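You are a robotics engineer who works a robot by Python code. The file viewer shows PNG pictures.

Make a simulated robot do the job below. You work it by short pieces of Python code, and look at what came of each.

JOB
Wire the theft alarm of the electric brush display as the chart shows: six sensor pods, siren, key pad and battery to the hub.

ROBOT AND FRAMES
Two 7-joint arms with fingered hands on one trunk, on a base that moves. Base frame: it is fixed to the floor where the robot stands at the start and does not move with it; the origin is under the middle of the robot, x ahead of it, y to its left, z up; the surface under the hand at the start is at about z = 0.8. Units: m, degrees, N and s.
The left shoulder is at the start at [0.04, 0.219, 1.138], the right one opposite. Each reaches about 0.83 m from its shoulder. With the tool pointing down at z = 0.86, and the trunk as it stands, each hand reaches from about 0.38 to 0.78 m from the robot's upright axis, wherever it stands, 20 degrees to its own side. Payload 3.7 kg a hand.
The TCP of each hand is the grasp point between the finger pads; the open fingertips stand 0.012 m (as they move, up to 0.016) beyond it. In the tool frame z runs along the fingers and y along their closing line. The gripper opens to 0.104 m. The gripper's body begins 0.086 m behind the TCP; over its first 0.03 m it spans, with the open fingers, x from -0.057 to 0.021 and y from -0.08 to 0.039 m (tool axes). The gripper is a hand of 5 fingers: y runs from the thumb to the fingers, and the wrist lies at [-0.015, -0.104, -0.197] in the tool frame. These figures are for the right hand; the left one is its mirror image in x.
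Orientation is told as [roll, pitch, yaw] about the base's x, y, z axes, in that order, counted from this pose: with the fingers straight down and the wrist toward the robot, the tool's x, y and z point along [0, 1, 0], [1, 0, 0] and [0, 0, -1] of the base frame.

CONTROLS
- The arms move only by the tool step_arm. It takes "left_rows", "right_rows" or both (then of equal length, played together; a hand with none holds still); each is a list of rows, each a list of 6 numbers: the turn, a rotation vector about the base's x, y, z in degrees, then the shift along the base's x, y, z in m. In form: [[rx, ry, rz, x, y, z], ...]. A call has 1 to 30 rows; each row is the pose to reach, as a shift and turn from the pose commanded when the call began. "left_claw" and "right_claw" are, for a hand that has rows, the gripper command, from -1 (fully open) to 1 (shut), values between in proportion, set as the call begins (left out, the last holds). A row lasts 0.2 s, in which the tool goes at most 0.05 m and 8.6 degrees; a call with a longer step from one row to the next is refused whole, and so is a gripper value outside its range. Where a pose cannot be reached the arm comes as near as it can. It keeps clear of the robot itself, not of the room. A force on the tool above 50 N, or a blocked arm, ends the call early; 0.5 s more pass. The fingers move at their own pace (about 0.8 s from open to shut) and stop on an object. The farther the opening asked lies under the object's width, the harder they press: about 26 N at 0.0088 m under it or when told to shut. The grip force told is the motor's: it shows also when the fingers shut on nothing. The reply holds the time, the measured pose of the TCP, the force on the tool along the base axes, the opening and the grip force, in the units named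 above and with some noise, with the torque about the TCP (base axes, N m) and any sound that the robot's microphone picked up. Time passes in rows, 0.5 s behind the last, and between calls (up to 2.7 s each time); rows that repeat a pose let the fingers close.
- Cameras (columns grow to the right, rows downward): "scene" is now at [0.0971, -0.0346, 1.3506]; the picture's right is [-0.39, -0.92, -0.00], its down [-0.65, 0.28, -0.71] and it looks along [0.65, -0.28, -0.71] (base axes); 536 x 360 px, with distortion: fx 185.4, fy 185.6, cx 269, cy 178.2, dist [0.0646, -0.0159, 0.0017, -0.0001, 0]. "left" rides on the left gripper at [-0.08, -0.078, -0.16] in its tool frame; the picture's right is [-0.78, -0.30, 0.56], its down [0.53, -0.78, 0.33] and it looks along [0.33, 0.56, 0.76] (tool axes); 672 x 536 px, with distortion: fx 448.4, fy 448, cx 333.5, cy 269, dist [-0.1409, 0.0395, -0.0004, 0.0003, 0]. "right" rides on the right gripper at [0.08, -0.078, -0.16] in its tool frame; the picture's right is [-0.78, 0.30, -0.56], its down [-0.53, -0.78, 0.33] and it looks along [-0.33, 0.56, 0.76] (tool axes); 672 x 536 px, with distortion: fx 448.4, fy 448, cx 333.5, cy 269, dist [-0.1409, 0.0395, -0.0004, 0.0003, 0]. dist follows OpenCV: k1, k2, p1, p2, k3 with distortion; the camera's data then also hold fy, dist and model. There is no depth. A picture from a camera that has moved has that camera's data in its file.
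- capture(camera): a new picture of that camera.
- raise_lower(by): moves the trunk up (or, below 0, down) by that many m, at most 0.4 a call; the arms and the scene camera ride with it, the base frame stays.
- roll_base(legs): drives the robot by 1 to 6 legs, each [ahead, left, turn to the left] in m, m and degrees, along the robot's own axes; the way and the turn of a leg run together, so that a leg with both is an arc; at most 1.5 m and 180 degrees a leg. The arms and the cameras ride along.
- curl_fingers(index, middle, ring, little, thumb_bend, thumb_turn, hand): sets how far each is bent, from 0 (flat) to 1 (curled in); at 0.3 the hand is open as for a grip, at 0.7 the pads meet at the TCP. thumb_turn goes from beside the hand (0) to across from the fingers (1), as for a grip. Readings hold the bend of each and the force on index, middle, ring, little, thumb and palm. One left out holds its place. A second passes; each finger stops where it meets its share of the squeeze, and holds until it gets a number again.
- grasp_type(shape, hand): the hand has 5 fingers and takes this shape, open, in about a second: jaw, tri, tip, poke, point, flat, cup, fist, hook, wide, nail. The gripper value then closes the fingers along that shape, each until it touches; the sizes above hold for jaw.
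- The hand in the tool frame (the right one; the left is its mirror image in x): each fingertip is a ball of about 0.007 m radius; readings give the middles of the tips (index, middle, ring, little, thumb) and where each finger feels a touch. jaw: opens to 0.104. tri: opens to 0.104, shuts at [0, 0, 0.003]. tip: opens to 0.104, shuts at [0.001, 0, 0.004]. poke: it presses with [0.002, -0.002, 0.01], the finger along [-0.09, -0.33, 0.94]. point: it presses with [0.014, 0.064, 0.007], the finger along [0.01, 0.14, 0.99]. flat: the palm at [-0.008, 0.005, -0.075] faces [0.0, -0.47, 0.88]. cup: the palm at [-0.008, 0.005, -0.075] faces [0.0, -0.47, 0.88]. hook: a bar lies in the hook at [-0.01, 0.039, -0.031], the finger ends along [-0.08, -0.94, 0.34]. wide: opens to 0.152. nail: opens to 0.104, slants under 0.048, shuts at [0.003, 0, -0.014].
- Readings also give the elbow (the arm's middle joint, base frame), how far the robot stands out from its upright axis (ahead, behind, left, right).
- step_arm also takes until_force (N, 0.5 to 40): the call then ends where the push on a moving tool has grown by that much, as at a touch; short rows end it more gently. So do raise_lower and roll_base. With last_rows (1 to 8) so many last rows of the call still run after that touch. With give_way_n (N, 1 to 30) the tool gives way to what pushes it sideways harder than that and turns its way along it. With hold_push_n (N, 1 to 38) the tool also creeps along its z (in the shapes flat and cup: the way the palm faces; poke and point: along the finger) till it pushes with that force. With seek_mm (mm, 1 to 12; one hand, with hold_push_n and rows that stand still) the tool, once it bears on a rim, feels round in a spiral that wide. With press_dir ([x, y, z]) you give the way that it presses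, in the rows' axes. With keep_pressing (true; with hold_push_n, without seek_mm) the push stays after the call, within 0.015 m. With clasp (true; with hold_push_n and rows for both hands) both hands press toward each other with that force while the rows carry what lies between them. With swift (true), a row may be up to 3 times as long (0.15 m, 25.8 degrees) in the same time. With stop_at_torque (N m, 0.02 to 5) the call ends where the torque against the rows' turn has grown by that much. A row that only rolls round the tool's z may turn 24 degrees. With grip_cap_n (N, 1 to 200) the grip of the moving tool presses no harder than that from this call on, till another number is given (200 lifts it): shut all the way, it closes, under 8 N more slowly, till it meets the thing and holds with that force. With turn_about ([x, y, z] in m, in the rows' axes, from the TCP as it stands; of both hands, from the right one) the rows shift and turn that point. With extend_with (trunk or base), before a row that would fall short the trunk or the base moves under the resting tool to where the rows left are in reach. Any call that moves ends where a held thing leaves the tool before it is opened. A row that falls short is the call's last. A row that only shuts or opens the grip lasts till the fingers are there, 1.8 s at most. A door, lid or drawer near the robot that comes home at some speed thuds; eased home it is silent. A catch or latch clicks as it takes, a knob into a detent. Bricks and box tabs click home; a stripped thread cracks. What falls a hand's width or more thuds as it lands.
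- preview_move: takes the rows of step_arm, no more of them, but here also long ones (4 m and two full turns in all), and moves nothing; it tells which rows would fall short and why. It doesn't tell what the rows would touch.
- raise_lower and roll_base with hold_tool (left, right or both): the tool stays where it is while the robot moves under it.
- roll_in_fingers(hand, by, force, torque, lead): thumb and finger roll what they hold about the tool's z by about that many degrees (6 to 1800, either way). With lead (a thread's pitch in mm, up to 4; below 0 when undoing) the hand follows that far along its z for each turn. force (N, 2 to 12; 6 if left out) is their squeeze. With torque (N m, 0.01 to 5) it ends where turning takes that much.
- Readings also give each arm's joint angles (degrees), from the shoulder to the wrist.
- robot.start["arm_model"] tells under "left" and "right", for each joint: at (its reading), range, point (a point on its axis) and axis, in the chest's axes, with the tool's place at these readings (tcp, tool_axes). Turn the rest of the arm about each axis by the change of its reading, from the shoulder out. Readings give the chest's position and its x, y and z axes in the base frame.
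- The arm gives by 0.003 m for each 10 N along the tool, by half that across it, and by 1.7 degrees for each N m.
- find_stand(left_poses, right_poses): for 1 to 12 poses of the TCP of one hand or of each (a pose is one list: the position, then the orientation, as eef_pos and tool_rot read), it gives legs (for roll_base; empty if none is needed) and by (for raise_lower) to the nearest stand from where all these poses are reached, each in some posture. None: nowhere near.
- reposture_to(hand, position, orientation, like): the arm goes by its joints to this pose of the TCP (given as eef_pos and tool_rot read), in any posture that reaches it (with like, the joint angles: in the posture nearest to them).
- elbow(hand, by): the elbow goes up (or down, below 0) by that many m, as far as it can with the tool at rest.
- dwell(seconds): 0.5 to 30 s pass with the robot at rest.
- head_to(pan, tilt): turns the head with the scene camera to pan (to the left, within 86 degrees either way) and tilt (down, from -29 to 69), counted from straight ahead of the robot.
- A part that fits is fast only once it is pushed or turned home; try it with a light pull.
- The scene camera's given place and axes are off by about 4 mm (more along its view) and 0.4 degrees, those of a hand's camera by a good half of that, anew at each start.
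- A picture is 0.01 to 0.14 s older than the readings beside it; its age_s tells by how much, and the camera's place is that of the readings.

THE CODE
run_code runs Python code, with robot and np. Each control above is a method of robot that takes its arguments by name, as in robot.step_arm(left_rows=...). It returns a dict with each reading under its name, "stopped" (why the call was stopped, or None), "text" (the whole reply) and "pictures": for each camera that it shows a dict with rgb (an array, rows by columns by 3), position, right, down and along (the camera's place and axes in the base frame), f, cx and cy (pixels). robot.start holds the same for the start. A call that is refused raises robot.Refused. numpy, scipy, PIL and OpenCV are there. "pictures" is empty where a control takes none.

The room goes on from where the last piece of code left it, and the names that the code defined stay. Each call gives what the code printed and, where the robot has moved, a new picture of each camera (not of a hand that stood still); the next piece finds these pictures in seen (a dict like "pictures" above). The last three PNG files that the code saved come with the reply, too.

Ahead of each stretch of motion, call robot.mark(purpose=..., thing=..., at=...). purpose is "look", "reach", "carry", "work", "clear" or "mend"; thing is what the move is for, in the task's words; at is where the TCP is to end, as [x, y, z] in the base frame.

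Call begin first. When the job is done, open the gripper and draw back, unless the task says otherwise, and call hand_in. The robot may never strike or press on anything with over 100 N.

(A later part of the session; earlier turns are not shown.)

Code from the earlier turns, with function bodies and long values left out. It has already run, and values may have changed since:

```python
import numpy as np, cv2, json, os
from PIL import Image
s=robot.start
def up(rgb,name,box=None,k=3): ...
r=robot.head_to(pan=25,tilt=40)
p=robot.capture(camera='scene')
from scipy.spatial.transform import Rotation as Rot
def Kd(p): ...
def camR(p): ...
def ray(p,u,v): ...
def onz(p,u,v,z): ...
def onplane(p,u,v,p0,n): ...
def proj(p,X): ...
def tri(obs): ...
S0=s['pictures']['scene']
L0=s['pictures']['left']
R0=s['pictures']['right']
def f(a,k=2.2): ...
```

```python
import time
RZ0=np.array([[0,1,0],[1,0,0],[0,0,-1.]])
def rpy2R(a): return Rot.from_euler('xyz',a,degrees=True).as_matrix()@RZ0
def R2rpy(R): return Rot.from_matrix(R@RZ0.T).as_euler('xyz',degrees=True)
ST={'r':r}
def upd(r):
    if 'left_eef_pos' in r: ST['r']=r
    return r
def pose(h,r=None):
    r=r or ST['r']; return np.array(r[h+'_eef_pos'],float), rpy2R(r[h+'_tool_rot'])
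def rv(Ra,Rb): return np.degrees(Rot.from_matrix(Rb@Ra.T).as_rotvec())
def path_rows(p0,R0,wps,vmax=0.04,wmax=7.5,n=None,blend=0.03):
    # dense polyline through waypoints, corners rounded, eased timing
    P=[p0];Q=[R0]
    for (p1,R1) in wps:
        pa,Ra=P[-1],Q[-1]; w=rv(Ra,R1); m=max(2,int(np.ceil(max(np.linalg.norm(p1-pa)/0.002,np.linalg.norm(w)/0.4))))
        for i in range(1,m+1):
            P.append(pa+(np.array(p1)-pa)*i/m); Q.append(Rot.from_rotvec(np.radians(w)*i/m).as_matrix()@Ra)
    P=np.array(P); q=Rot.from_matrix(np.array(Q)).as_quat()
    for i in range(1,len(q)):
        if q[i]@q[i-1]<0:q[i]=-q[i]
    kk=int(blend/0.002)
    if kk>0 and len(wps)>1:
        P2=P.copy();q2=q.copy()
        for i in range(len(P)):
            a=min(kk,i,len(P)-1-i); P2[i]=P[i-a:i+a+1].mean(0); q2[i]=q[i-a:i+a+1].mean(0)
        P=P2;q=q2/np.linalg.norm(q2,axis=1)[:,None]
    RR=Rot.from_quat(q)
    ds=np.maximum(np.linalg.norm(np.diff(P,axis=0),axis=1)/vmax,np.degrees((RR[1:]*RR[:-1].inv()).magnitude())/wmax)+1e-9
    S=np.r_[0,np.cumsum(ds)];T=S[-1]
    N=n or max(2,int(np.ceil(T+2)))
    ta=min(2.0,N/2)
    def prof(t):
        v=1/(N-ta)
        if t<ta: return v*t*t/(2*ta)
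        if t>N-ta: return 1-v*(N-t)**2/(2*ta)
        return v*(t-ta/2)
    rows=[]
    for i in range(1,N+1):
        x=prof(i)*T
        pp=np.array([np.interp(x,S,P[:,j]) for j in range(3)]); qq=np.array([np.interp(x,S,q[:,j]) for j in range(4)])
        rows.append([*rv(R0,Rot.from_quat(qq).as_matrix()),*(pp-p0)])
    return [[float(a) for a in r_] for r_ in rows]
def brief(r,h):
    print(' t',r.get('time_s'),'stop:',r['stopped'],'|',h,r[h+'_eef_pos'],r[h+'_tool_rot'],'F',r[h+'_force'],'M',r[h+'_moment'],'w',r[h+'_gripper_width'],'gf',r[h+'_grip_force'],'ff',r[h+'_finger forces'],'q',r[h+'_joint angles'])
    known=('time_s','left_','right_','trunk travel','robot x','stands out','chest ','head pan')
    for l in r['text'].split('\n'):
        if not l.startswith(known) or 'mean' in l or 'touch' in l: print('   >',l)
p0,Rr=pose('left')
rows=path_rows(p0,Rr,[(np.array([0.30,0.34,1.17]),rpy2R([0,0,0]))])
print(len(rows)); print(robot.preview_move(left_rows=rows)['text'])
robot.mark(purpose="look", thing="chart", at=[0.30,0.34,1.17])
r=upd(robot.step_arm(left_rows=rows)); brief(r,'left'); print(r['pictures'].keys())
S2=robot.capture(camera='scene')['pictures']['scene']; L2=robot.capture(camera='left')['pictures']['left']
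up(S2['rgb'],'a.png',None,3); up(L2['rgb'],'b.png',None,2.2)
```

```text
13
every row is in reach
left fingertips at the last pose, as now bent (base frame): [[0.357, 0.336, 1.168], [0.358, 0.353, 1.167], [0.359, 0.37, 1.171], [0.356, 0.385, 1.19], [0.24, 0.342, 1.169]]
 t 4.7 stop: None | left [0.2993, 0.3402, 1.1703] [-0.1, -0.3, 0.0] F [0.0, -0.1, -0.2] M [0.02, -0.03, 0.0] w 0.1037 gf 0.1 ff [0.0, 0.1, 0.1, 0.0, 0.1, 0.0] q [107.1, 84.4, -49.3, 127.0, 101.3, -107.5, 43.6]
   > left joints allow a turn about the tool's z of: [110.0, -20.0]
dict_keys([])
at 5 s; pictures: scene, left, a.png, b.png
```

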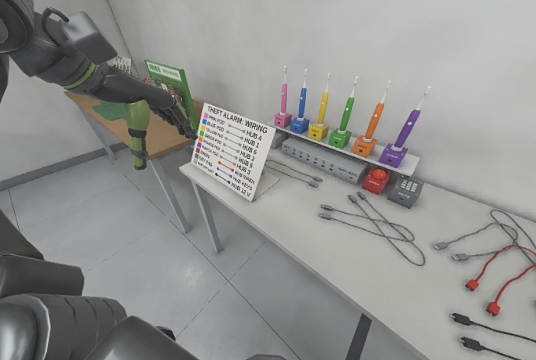

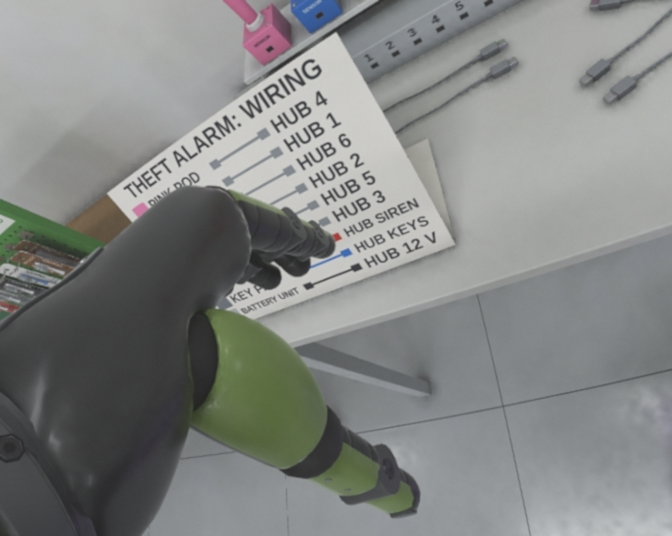

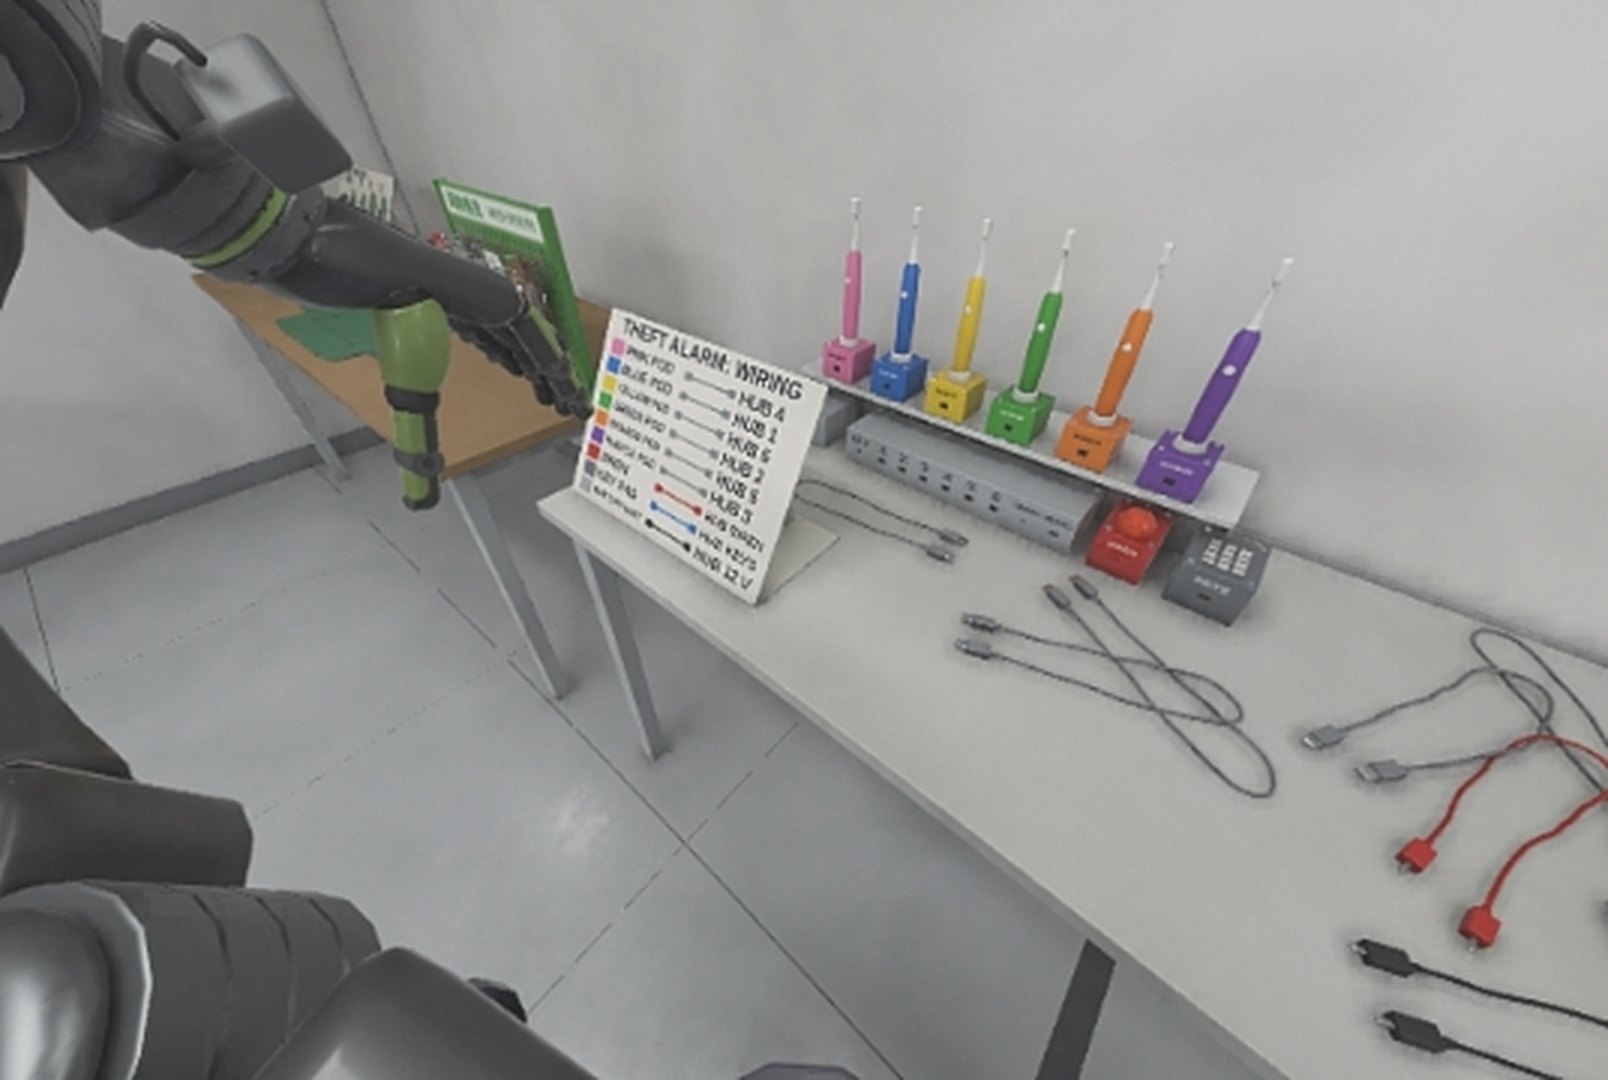

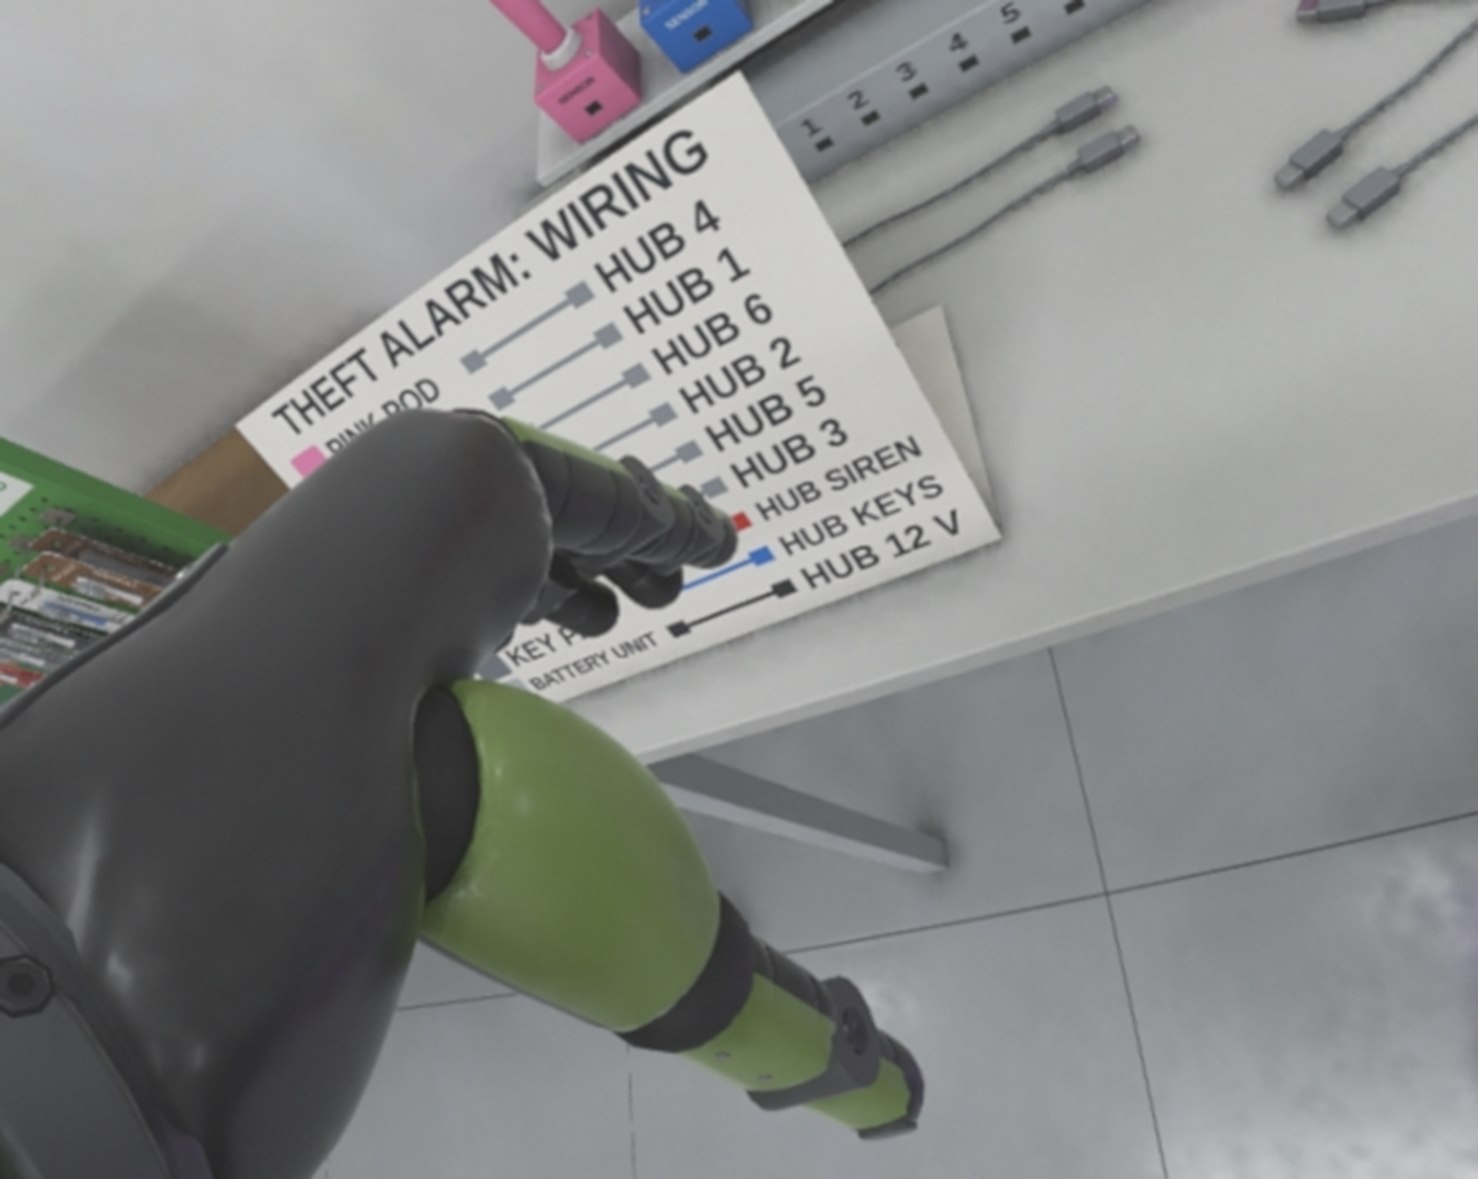

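```python
def blob(p,u,v,rad=6,dark=True):
    g=p['rgb'].astype(float).max(2)
    for it in range(3):
        x0,y0=int(round(u))-rad,int(round(v))-rad
        x0=max(x0,0);y0=max(y0,0)
        w=g[y0:y0+2*rad+1,x0:x0+2*rad+1]
        bg=np.median(np.r_[w[0],w[-1],w[:,0],w[:,-1]]); mn=w.min()
        m=np.clip((bg-w)/(bg-mn)-0.35,0,None)
        yy,xx=np.mgrid[:w.shape[0],:w.shape[1]]
        u=x0+(m*xx).sum()/m.sum(); v=y0+(m*yy).sum()/m.sum()
    return u,v
l0={'pink':(199,456),'blue':(285,395),'yellow':(388,321),'green':(514,235),'orange':(669,133),'purple':(857,16),'h4':(570,434),'h5':(620,409),'h6':(674,380),'hs':(741,347),'hk':(809,313),'siren':(952,241),'keys':(1148,147)}
l2={'pink':(593,107),'blue':(702,33),'h1':(823,144),'h2':(870,118),'h3':(918,91),'h4':(968,63),'h5':(1020,35),'h6':(1074,6)}
s2={'pink':(837,368),'blue':(887,386),'yellow':(943,406),'green':(1007,428),'orange':(1082,453),'purple':(1166,481),'h12':(860,450),'h1':(880,461),'h2':(901,468),'h3':(923,478),'h4':(946,488),'h5':(968,498),'h6':(994,508),'hk':(1053,532),'keys':(1204,595)}
for n in ['pink','blue','yellow','green','orange','purple','h12','h1','h2','h3','h4','h5','h6','hs','hk','siren','keys']:
    obs=[]
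    if n in l0: obs.append((L0,*blob(L0,*f(l0[n]))))
    if n in l2: obs.append((L2,*blob(L2,*f(l2[n]),rad=5)))
    if len(obs)==2: print(n,'LL',tri(obs))
    if n in s2: obs.append((S2,*f(s2[n],3)))
    if len(obs)>=2: print(n,tri(obs))
print('chart TR',tri([(L2,*f((740,71))),(S2,*f((828,383),3))]))
print('chart TL',tri([(L2,*f((236,427))),(S2,*f((612,309),3))]))
print('chart BR',tri([(L2,*f((1001,537))),(S2,*f((755,603),3)),(L0,*f((517,1080)))]))
print('chart foot',tri([(L2,*f((942,306))),(S2,*f((839,539),3))]))
print('shelf FL',tri([(L2,*f((538,181))),(L0,*f((171,512)))]))
print('shelf FR',tri([(R0,*f((560,42))),(S2,*f((1236,526),3))]))
print('plugs',tri([(L2,*f((1316,153))),(L0,*f((876,662)))]),tri([(L2,*f((1372,190))),(L0,*f((917,740)))]))
```

```text
pink LL (array([0.9918, 0.3932, 0.9378]), [0.0002, 0.0002])
pink (array([0.9923, 0.3942, 0.9405]), [0.0027, 0.003, 0.0057])
blue LL (array([0.9627, 0.2881, 0.9382]), [0.0003, 0.0003])
blue (array([0.963 , 0.2892, 0.9403]), [0.0021, 0.0026, 0.0046])
yellow (array([0.9461, 0.1891, 0.9347]), [0.002, 0.002])
green (array([0.919 , 0.0829, 0.933 ]), [0.0015, 0.0015])
orange (array([ 0.8871, -0.0252,  0.9342]), [0.0011, 0.0011])
purple (array([ 0.8794, -0.134 ,  0.9213]), [0.0017, 0.0017])
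h1 (array([0.8735, 0.2645, 0.8528]), [0.0012, 0.0012])
h2 (array([0.8637, 0.2255, 0.8537]), [0.0027, 0.0027])
h3 (array([0.8595, 0.1862, 0.8481]), [0.0022, 0.0022])
h4 LL (array([0.8675, 0.1442, 0.8319]), [0.0006, 0.0006])
h4 (array([0.8669, 0.1453, 0.8341]), [0.0018, 0.0022, 0.0037])
h5 LL (array([0.8548, 0.1043, 0.8333]), [0.0007, 0.0007])
h5 (array([0.854 , 0.106 , 0.8352]), [0.0022, 0.0023, 0.004])
h6 LL (array([0.8438, 0.0642, 0.8335]), [0.0009, 0.0009])
h6 (array([0.8429, 0.0654, 0.8358]), [0.0016, 0.0022, 0.0033])
hk (array([ 0.8266, -0.0226,  0.831 ]), [0.003, 0.003])
keys (array([ 0.7656, -0.2049,  0.8396]), [0.0023, 0.0023])
chart TR (array([0.6569, 0.2729, 1.0771]), [0.0038, 0.0038])
chart TL (array([0.7427, 0.6547, 1.0809]), [0.0029, 0.0029])
chart BR (array([0.5269, 0.3117, 0.8109]), [0.0031, 0.0072, 0.0047])
chart foot (array([0.6948, 0.2634, 0.8192]), [0.0005, 0.0005])
shelf FL (array([1.0125, 0.4755, 0.9131]), [0.0012, 0.0012])
shelf FR (array([ 0.8173, -0.2089,  0.9172]), [0.0006, 0.0006])
plugs (array([0.6261, 0.0306, 0.811 ]), [0.001, 0.001]) (array([0.5801, 0.0274, 0.813 ]), [0.0014, 0.0014])
at 5 s; pictures: none, as the robot has not moved
```

```python
YAW=-15.6
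RT=Rot.from_euler('z',YAW,degrees=True).as_matrix()
def W(t): return RT@np.array(t,float)
def T_(w): return RT.T@np.array(w,float)
from PIL import ImageDraw
def ortho(p,u0,u1,v0,v1,z,res=0.001,name=None,grid=0.05,gain=1.0):
    us=np.arange(u1,u0,-res);vs=np.arange(v1,v0,-res)
    V,U=np.meshgrid(vs,us);X=np.stack([U,V,np.full_like(U,z)],-1).reshape(-1,3)@RT.T
    c=(X-np.array(p['position']))@camR(p)
    x=c[:,0]/c[:,2];y=c[:,1]/c[:,2];r2=x*x+y*y;k1,k2,p1,p2,k3=p['dist']
    d=1+k1*r2+k2*r2*r2
    xd=x*d+2*p1*x*y+p2*(r2+2*x*x);yd=y*d+p1*(r2+2*y*y)+2*p2*x*y
    mx=xd*p['f']+p['cx'];my=yd*p['fy']+p['cy'];bad=(c[:,2]<0.01)|(r2>3.2);mx[bad]=-9
    im=cv2.remap(p['rgb'],mx.reshape(U.shape).astype('f4'),my.reshape(U.shape).astype('f4'),cv2.INTER_CUBIC)
    if gain!=1: im=(255*(im/255.)**(1/gain)).astype('u1')
    I=Image.fromarray(im);D=ImageDraw.Draw(I,'RGBA')
    if grid:
        for a in np.arange(np.ceil(u0/grid)*grid,u1,grid):
            D.line([(0,(u1-a)/res),(I.width,(u1-a)/res)],fill=(0,120,255,60));D.text((2,(u1-a)/res),'%.3f'%a,fill=(0,0,200))
        for a in np.arange(np.ceil(v0/grid)*grid,v1,grid):
            D.line([((v1-a)/res,0),((v1-a)/res,I.height)],fill=(0,120,255,60));D.text(((v1-a)/res+2,2),'%.3f'%a,fill=(200,0,0))
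    if name:I.save(name)
    return I
ortho(S0,0.3,1.05,-0.7,0.8,0.81,0.001,'a.png',0.1)
ortho(R0,0.3,1.05,-0.7,0.25,0.81,0.0007,'b.png',0.1)
ortho(L0,0.4,0.9,-0.15,0.45,0.81,0.0005,'c.png',0.1)
```

```text
at 5 s; pictures: a.png, b.png, c.png
```

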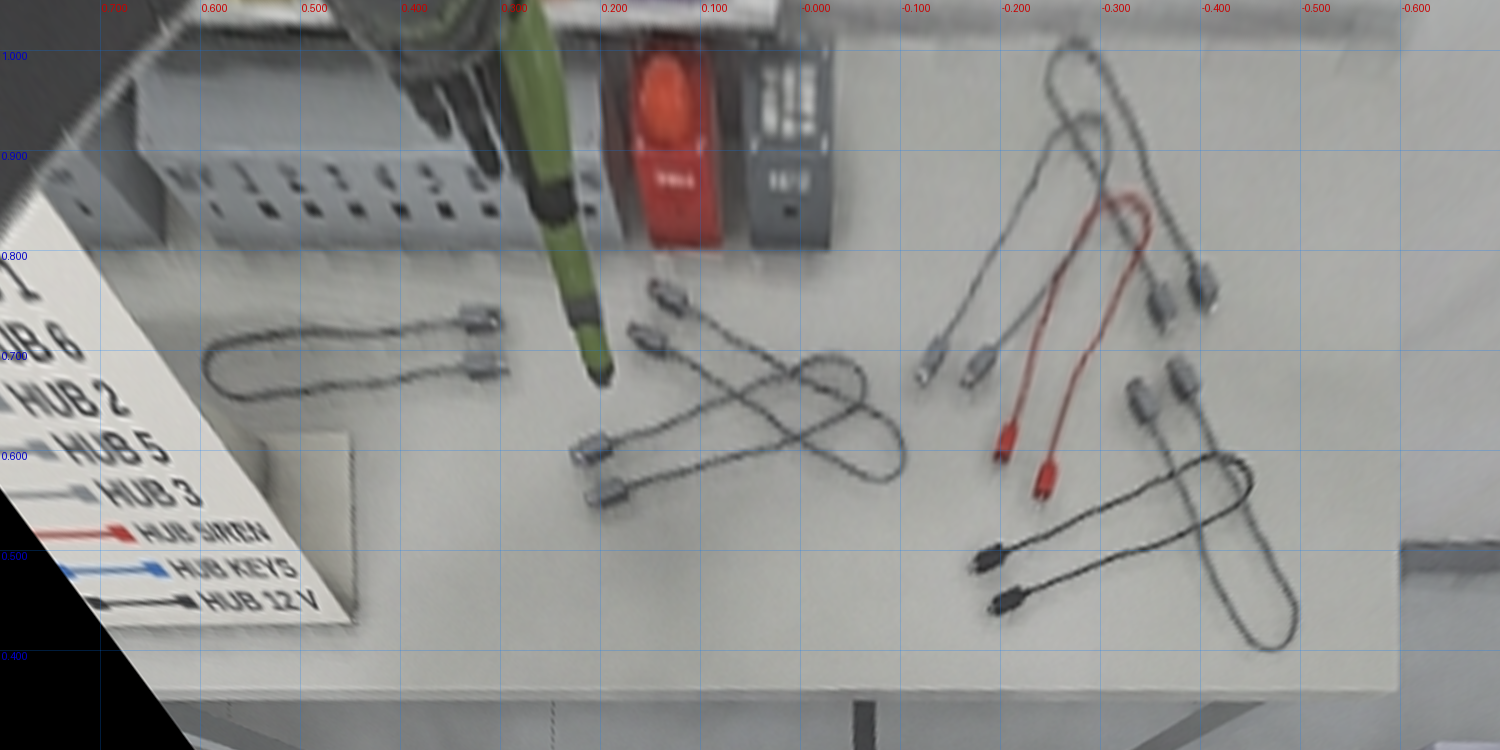

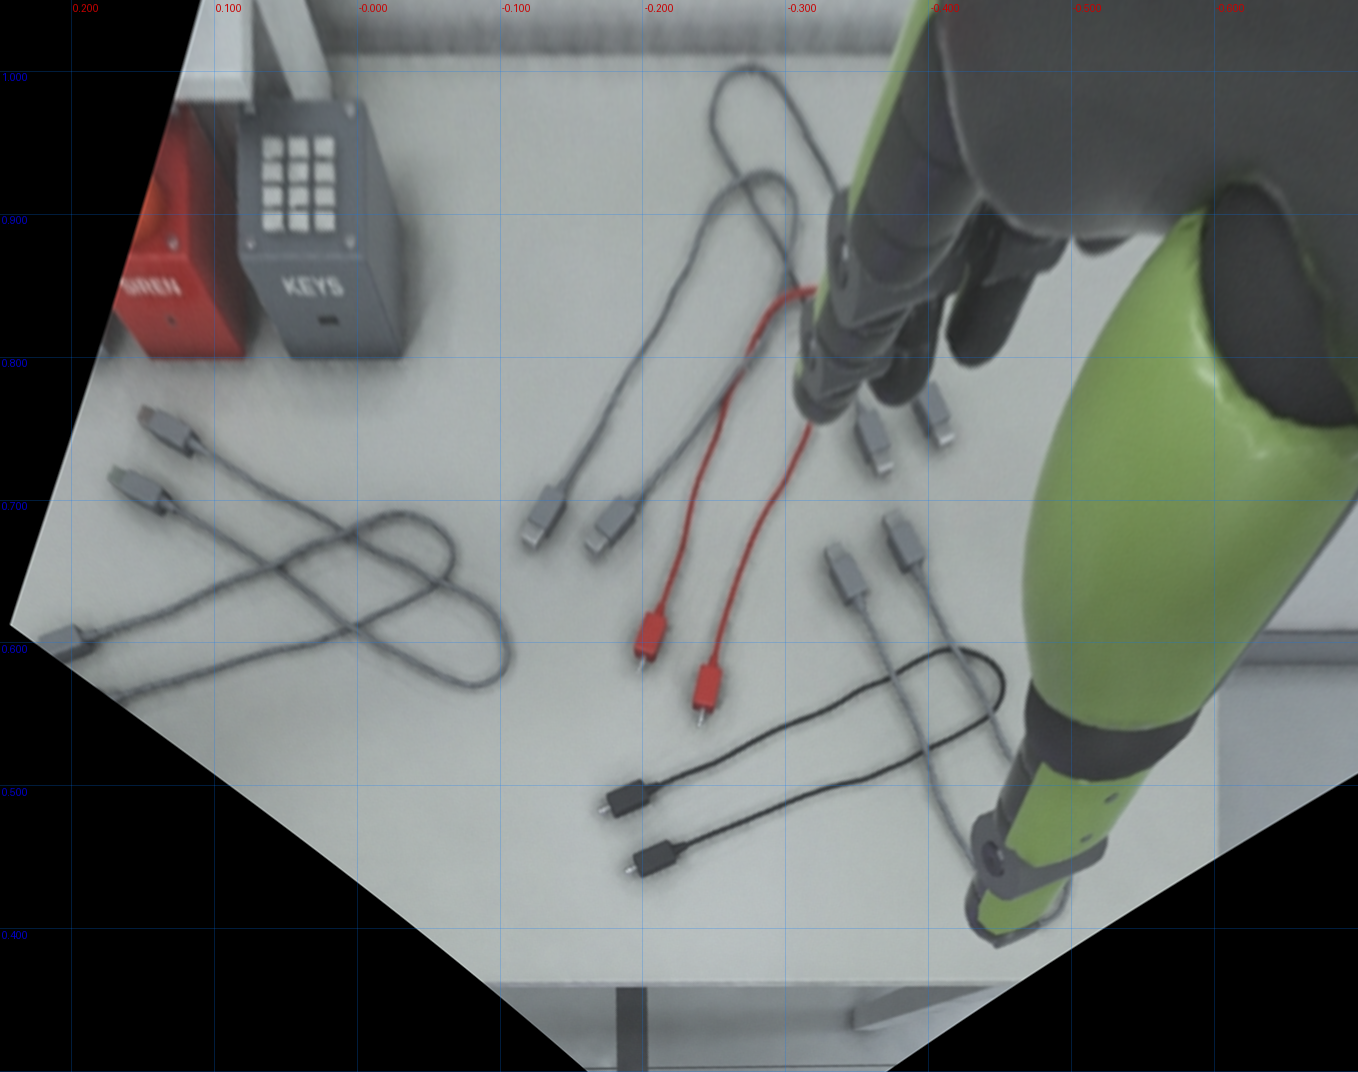

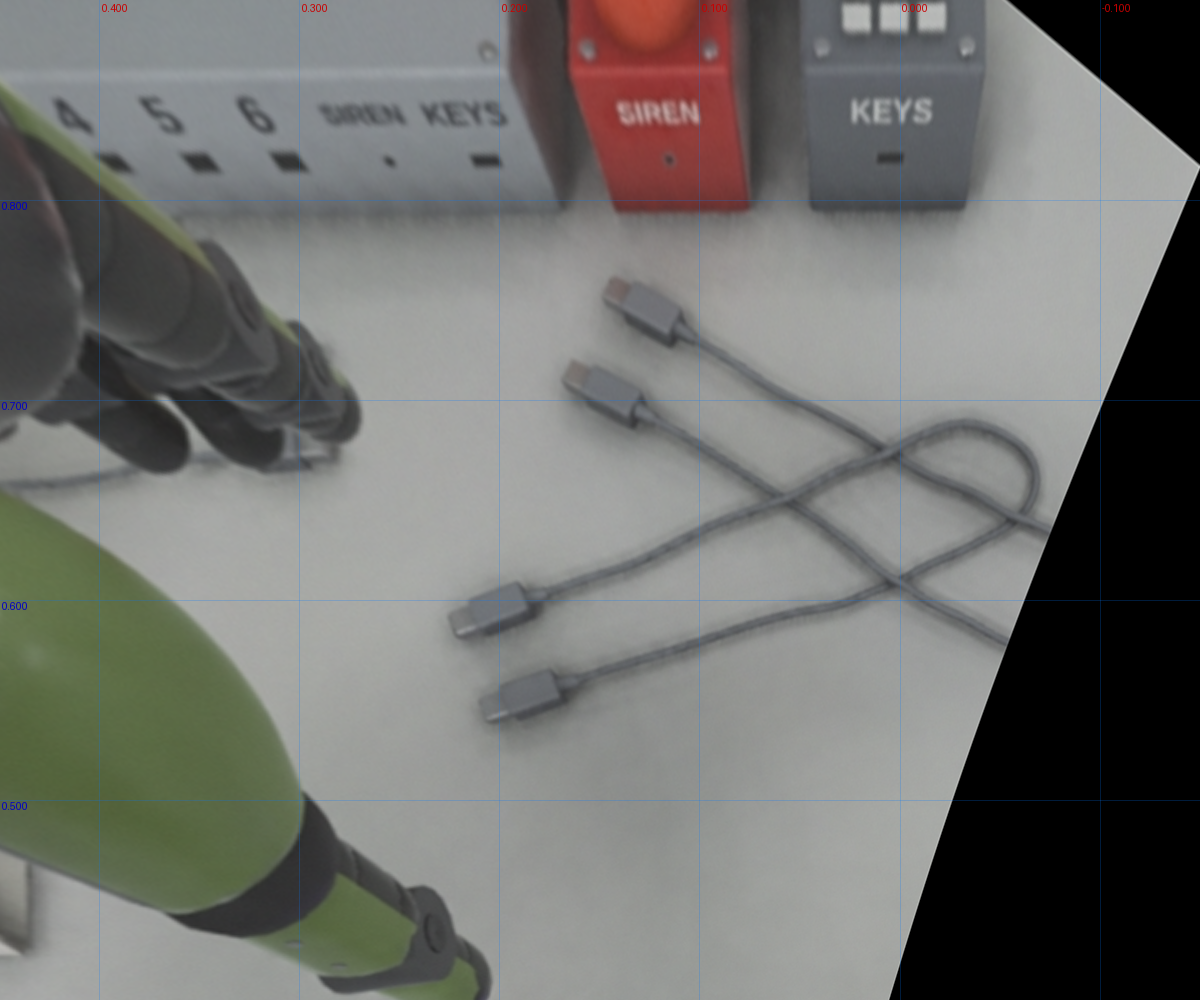

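```python
up(L0['rgb'],'a.png',(480,120,672,260),7)
up(R0['rgb'],'b.png',(190,140,410,420),5)
up(L0['rgb'],'c.png',(250,40,480,370),4.5)
```

```text
at 5 s; pictures: a.png, b.png, c.png
```

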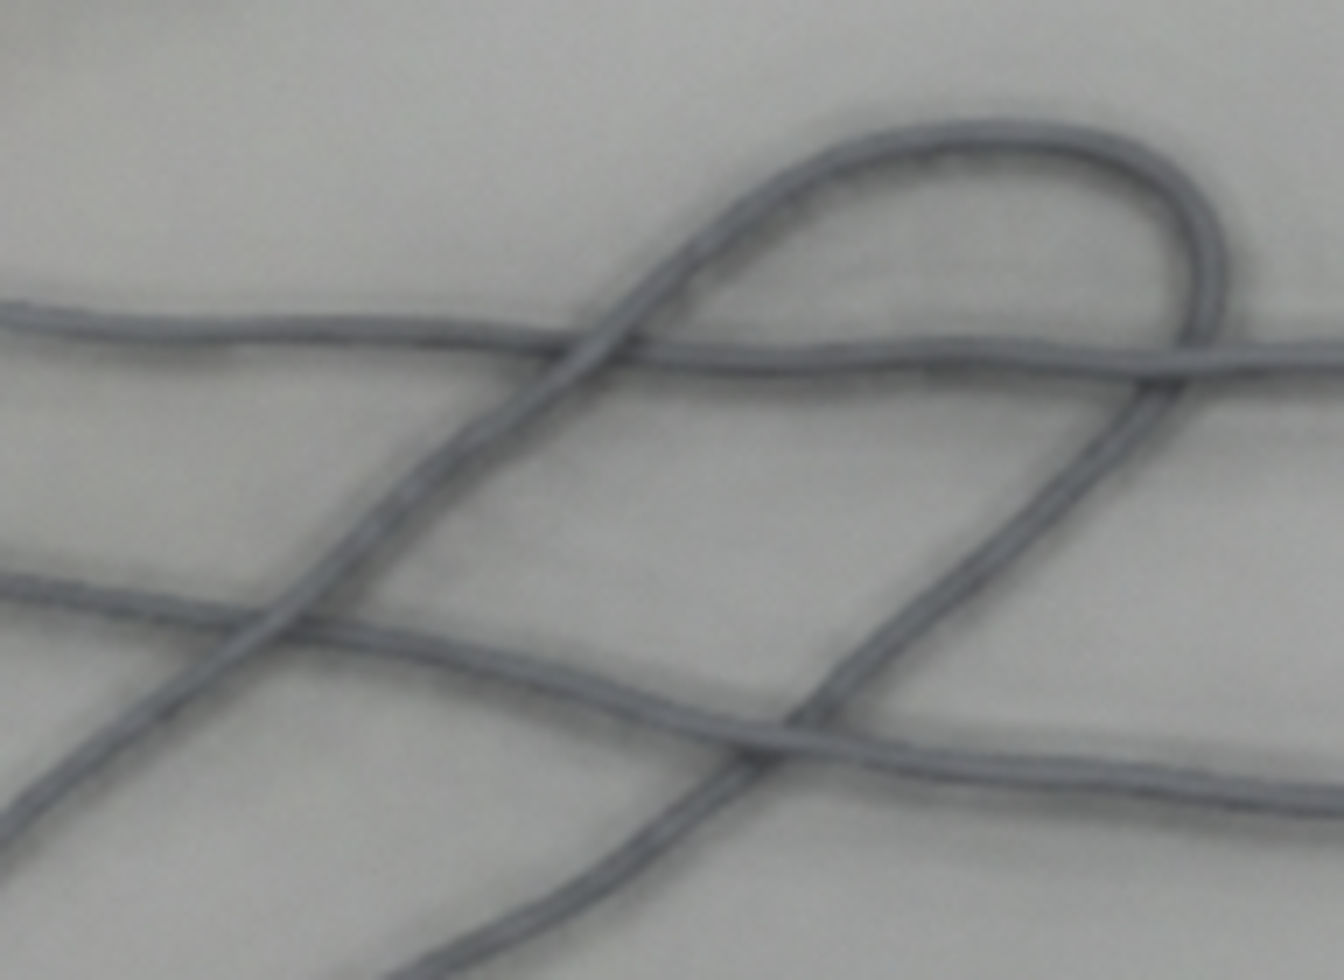

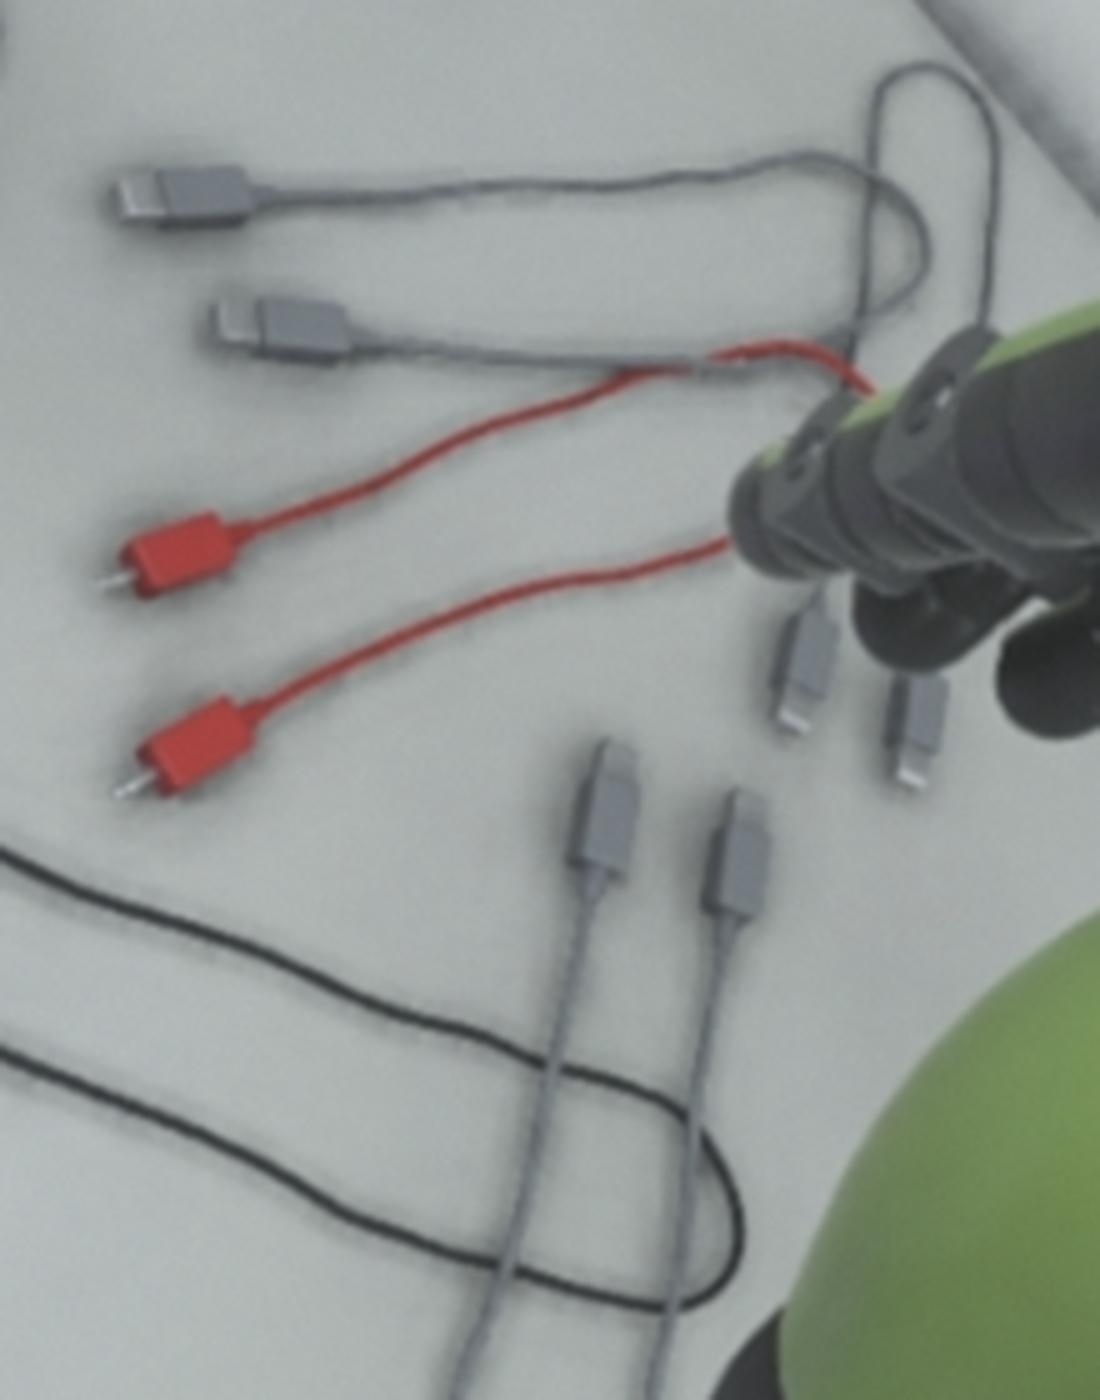

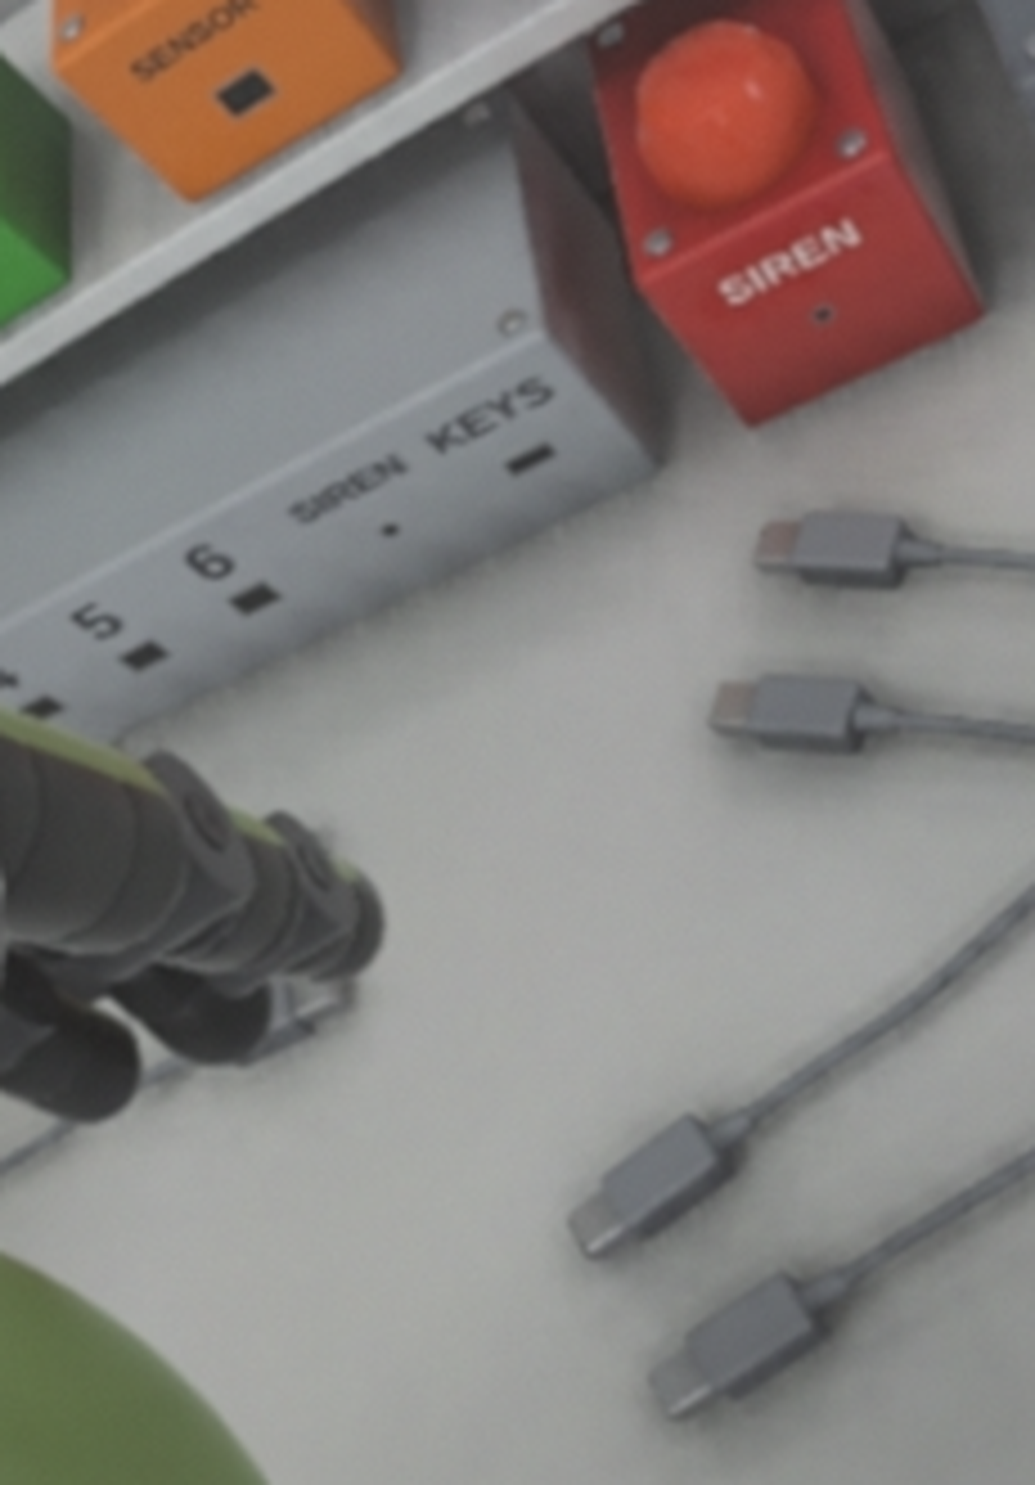

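```python
from scipy.optimize import least_squares
AM={h:{k:np.array(v) for k,v in s['arm_model'][h].items()} for h in('left','right')}
def axang(a,t):
    a=a/np.linalg.norm(a);K=np.array([[0,-a[2],a[1]],[a[2],0,-a[0]],[-a[1],a[0],0]]);return np.eye(3)+np.sin(t)*K+(1-np.cos(t))*K@K
def fk(h,q):
    m=AM[h];R=np.eye(3);t=np.zeros(3);pts=[];axs=[]
    for i in range(7):
        pts.append(R@m['point'][i]+t);axs.append(R@m['axis'][i])
        Ri=axang(m['axis'][i],np.radians(q[i]-m['at'][i]));ti=m['point'][i]-Ri@m['point'][i]
        t=R@ti+t;R=R@Ri
    return R@m['tcp']+t,R@m['tool_axes'].T,np.array(pts),np.array(axs)
for h in('left','right'):
    pp,RR,pts,_=fk(h,r[h+'_joint angles']);C=np.array(r['chest axes']).T
    print(h,C@pp+r['chest position'],r[h+'_eef_pos'],R2rpy(C@RR),r[h+'_tool_rot']); print((pts-pp)@RR)
def ik(h,p,R,q0,it=60,margin=3,center=0.15):
    m=AM[h];lo=m['range'][:,0]+margin;hi=m['range'][:,1]-margin;q=np.clip(np.array(q0,float),lo,hi);mid=(lo+hi)/2;half=(hi-lo)/2
    for k in range(it):
        pp,RR,pts,axs=fk(h,q)
        e=np.r_[p-pp,0.25*Rot.from_matrix(R@RR.T).as_rotvec()]
        J=np.r_[np.cross(axs,pp-pts).T,0.25*axs.T]
        x=(q-mid)/half
        free=np.ones(7)
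        for _ in range(2):
            Jf=J*free;Jp=Jf.T@np.linalg.inv(Jf@Jf.T+2e-4*np.eye(6))
            dq=np.degrees(Jp@e)
            if k<it-8: dq+=free*((np.eye(7)-Jp@Jf)@(-center*60*x**5))
            blk=((q<=lo+1e-6)&(dq<0))|((q>=hi-1e-6)&(dq>0))
            if not blk.any():break
            free[blk]=0
        mx=np.abs(dq).max()
        if mx>20:dq*=20/mx
        q=np.clip(q+dq,lo,hi)
        if mx<0.02:break
    pp,RR,pts,axs=fk(h,q)
    return q,np.linalg.norm(p-pp)+0.25*np.linalg.norm(Rot.from_matrix(R@RR.T).as_rotvec())
def toolR(h,phi,tilt,roll=0):
    # table frame; plug points along phi (deg), hand leans back by tilt
    c,s_=np.cos(np.radians(tilt)),np.sin(np.radians(tilt))
    z=np.array([s_,0,-c]);x=np.array([c,0,s_])*(1 if h=='right' else -1);y=np.cross(z,x)
    return Rot.from_euler('z',phi,degrees=True).as_matrix()@Rot.from_euler('x',roll,degrees=True).as_matrix()@np.array([x,y,z]).T
def boxd(P,c,hs,R=np.eye(3)):
    d=np.abs((P-c)@R)-hs;return np.linalg.norm(np.maximum(d,0),axis=1)+np.minimum(d.max(1),0)
ca=np.arctan2(0.555-0.42,1.08-0.81)
OBS={'chart':(np.array([0.4875,0.635,0.945]),np.array([0.004,0.2,0.152]),Rot.from_euler('y',ca).as_matrix()),
     'table':(np.array([0.685,0.2,0.79]),np.array([0.325,0.8,0.018]),np.eye(3)),
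     'shelf':(np.array([0.885,0.375,0.89]),np.array([0.045,0.36,0.085]),np.eye(3)),
     'brush':(np.array([0.88,0.375,1.09]),np.array([0.015,0.29,0.13]),np.eye(3)),
     'wall':(np.array([1.13,0.2,1.2]),np.array([0.1,2,1]),np.eye(3))}
def spheres(h,q):
    pp,RR,pts,_=fk(h,q);sg=1 if h=='right' else -1;P=[];rad=[]
    def seg(a,b,r0,r1,n=6):
        for t in np.linspace(0,1,n):P.append(a+(b-a)*t);rad.append(r0+(r1-r0)*t)
    seg(pts[1],pts[3],0.065,0.06);seg(pts[3],pts[5],0.06,0.055,8)
    tl=lambda x,y,z:pp+RR@np.array([sg*x,y,z])
    seg(pts[5],tl(-0.015,-0.02,-0.095),0.055,0.042,4);seg(pts[5],tl(0.08,-0.078,-0.165),0.02,0.028,4)
    return np.array(P),np.array(rad)
def clear(h,q,stand):
    P,rad=spheres(h,q);Rb=Rot.from_euler('z',stand[2],degrees=True).as_matrix();P=P@Rb.T+np.array([stand[0],stand[1],stand[3]])
    d={k:float((boxd(P,*o)-rad).min()) for k,o in OBS.items()};k=min(d,key=d.get);return round(d[k],3),k
def tochest(p,R,stand):
    Rb=Rot.from_euler('z',stand[2],degrees=True).as_matrix();return Rb.T@(np.array(p)-np.array([stand[0],stand[1],stand[3]])),Rb.T@R
def marg(h,q):
    m=AM[h];return np.minimum(q-m['range'][:,0],m['range'][:,1]-q).min()
rng=np.random.default_rng(0)
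def sols(h,p,R,stand,n=10):
    pc,Rc=tochest(p,R,stand);out=[];m=AM[h]
    for i in range(n):
        q0=rng.uniform(m['range'][:,0],m['range'][:,1])
        q,e=ik(h,pc,Rc,q0)
        if e<0.002 and not any(np.abs(q-o).max()<15 for o in out):out.append(q)
    return sorted(out,key=lambda q:-marg(h,q))
t0=time.time()
for h,stand,pp,phi in [('right',(0.15,0.35,0,1.137),(0.775,0.33,0.835),0),('left',(0.15,0.2,0,1.137),(0.775,0.33,0.835),0),('left',(0.15,0.2,0,1.2),(0.775,0.65,0.835),0),('right',(0.15,0.35,0,1.137),(0.6,0.2,0.815),106),('right',(0.15,0.,0,1.2),(0.6,-0.2,0.815),167)]:
    print(h,stand,pp,phi)
    for q in sols(h,pp,toolR(h,phi,30),stand):print('  ',q.round(),round(marg(h,q)),clear(h,q,stand))
print(time.time()-t0)
```

```text
left [0.2995 0.3423 1.1708] [0.2993, 0.3402, 1.1703] [-0.1295 -0.2976 -0.1339] [-0.1, -0.3, 0.0]
[[-0.1904 -0.2602  0.0314]
 [-0.1218 -0.2604  0.0314]
 [-0.027  -0.2517  0.0286]
 [ 0.1926 -0.2208  0.0054]
 [ 0.1459 -0.1782 -0.0667]
 [ 0.0151 -0.1045 -0.1973]
 [ 0.0151 -0.0713 -0.1533]]
right [ 0.2946 -0.3637  1.1799] [0.2948, -0.366, 1.178] [-0.0319 -0.1215  0.0923] [0.1, -0.1, 0.0]
[[ 0.2154 -0.2554  0.0403]
 [ 0.1469 -0.2555  0.0402]
 [ 0.0543 -0.2709  0.0244]
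 [-0.1612 -0.2939 -0.0275]
 [-0.1253 -0.2302 -0.0894]
 [-0.015  -0.1045 -0.1973]
 [-0.015  -0.0713 -0.1533]]
right (0.15, 0.35, 0, 1.137) (0.775, 0.33, 0.835) 0
   [  83.  -12. -113.   45. -121.   91.  -17.] 11 (0.04, 'chart')
   [ 53. -20. -36.  45. 151. 100. -48.] 3 (0.034, 'chart')
left (0.15, 0.2, 0, 1.137) (0.775, 0.33, 0.835) 0
   [  61.    8.  -67.   67.   11. -106.  144.] 9 (-0.037, 'chart')
   [ 40. -18. -12.  67. 129.  93. -70.] 5 (0.051, 'table')
left (0.15, 0.2, 0, 1.2) (0.775, 0.65, 0.835) 0
   [ 34.  19.  -4.  67. -19. -73.  99.] 42 (-0.057, 'chart')
   [  81.   43. -117.   67. -137.   61.  -27.] 27 (-0.048, 'chart')
   [  81.  -15.  117.   67.   76.   14. -124.] 8 (-0.05, 'chart')
right (0.15, 0.35, 0, 1.137) (0.6, 0.2, 0.815) 106
   [ 63.  62. -88. 110.  70. -28.  45.] 34 (0.04, 'table')
   [ 29.  54. -43. 110.  67. -48.  32.] 34 (0.04, 'table')
   [  99.   55. -134.  110.   51.   -9.   78.] 13 (0.04, 'table')
right (0.15, 0.0, 0, 1.2) (0.6, -0.2, 0.815) 167
   [ 67.  39. -93.  57. -48.  74. 116.] 41 (0.04, 'table')
   [ 55.  37. -67.  57. 114. -82. -59.] 33 (0.04, 'table')
   [ 81. -11. 124.  57.  95.  98.  64.] 12 (0.04, 'table')
1.2555758953094482
at 5 s; pictures: none, as the robot has not moved
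```

```python
robot.mark(purpose="look", thing="table edge in front of the robot", at=[0.30,0.34,1.17])
r=upd(robot.head_to(pan=-5,tilt=66))
S3=robot.capture(camera='scene')['pictures']['scene']
up(S3['rgb'],'a.png',None,3); print(S3['position'], r['stands out'])
```

```text
[ 0.0792 -0.0051  1.325 ] [0.376, 0.36, 0.602, 0.601]
at 6 s; pictures: scene, a.png
```

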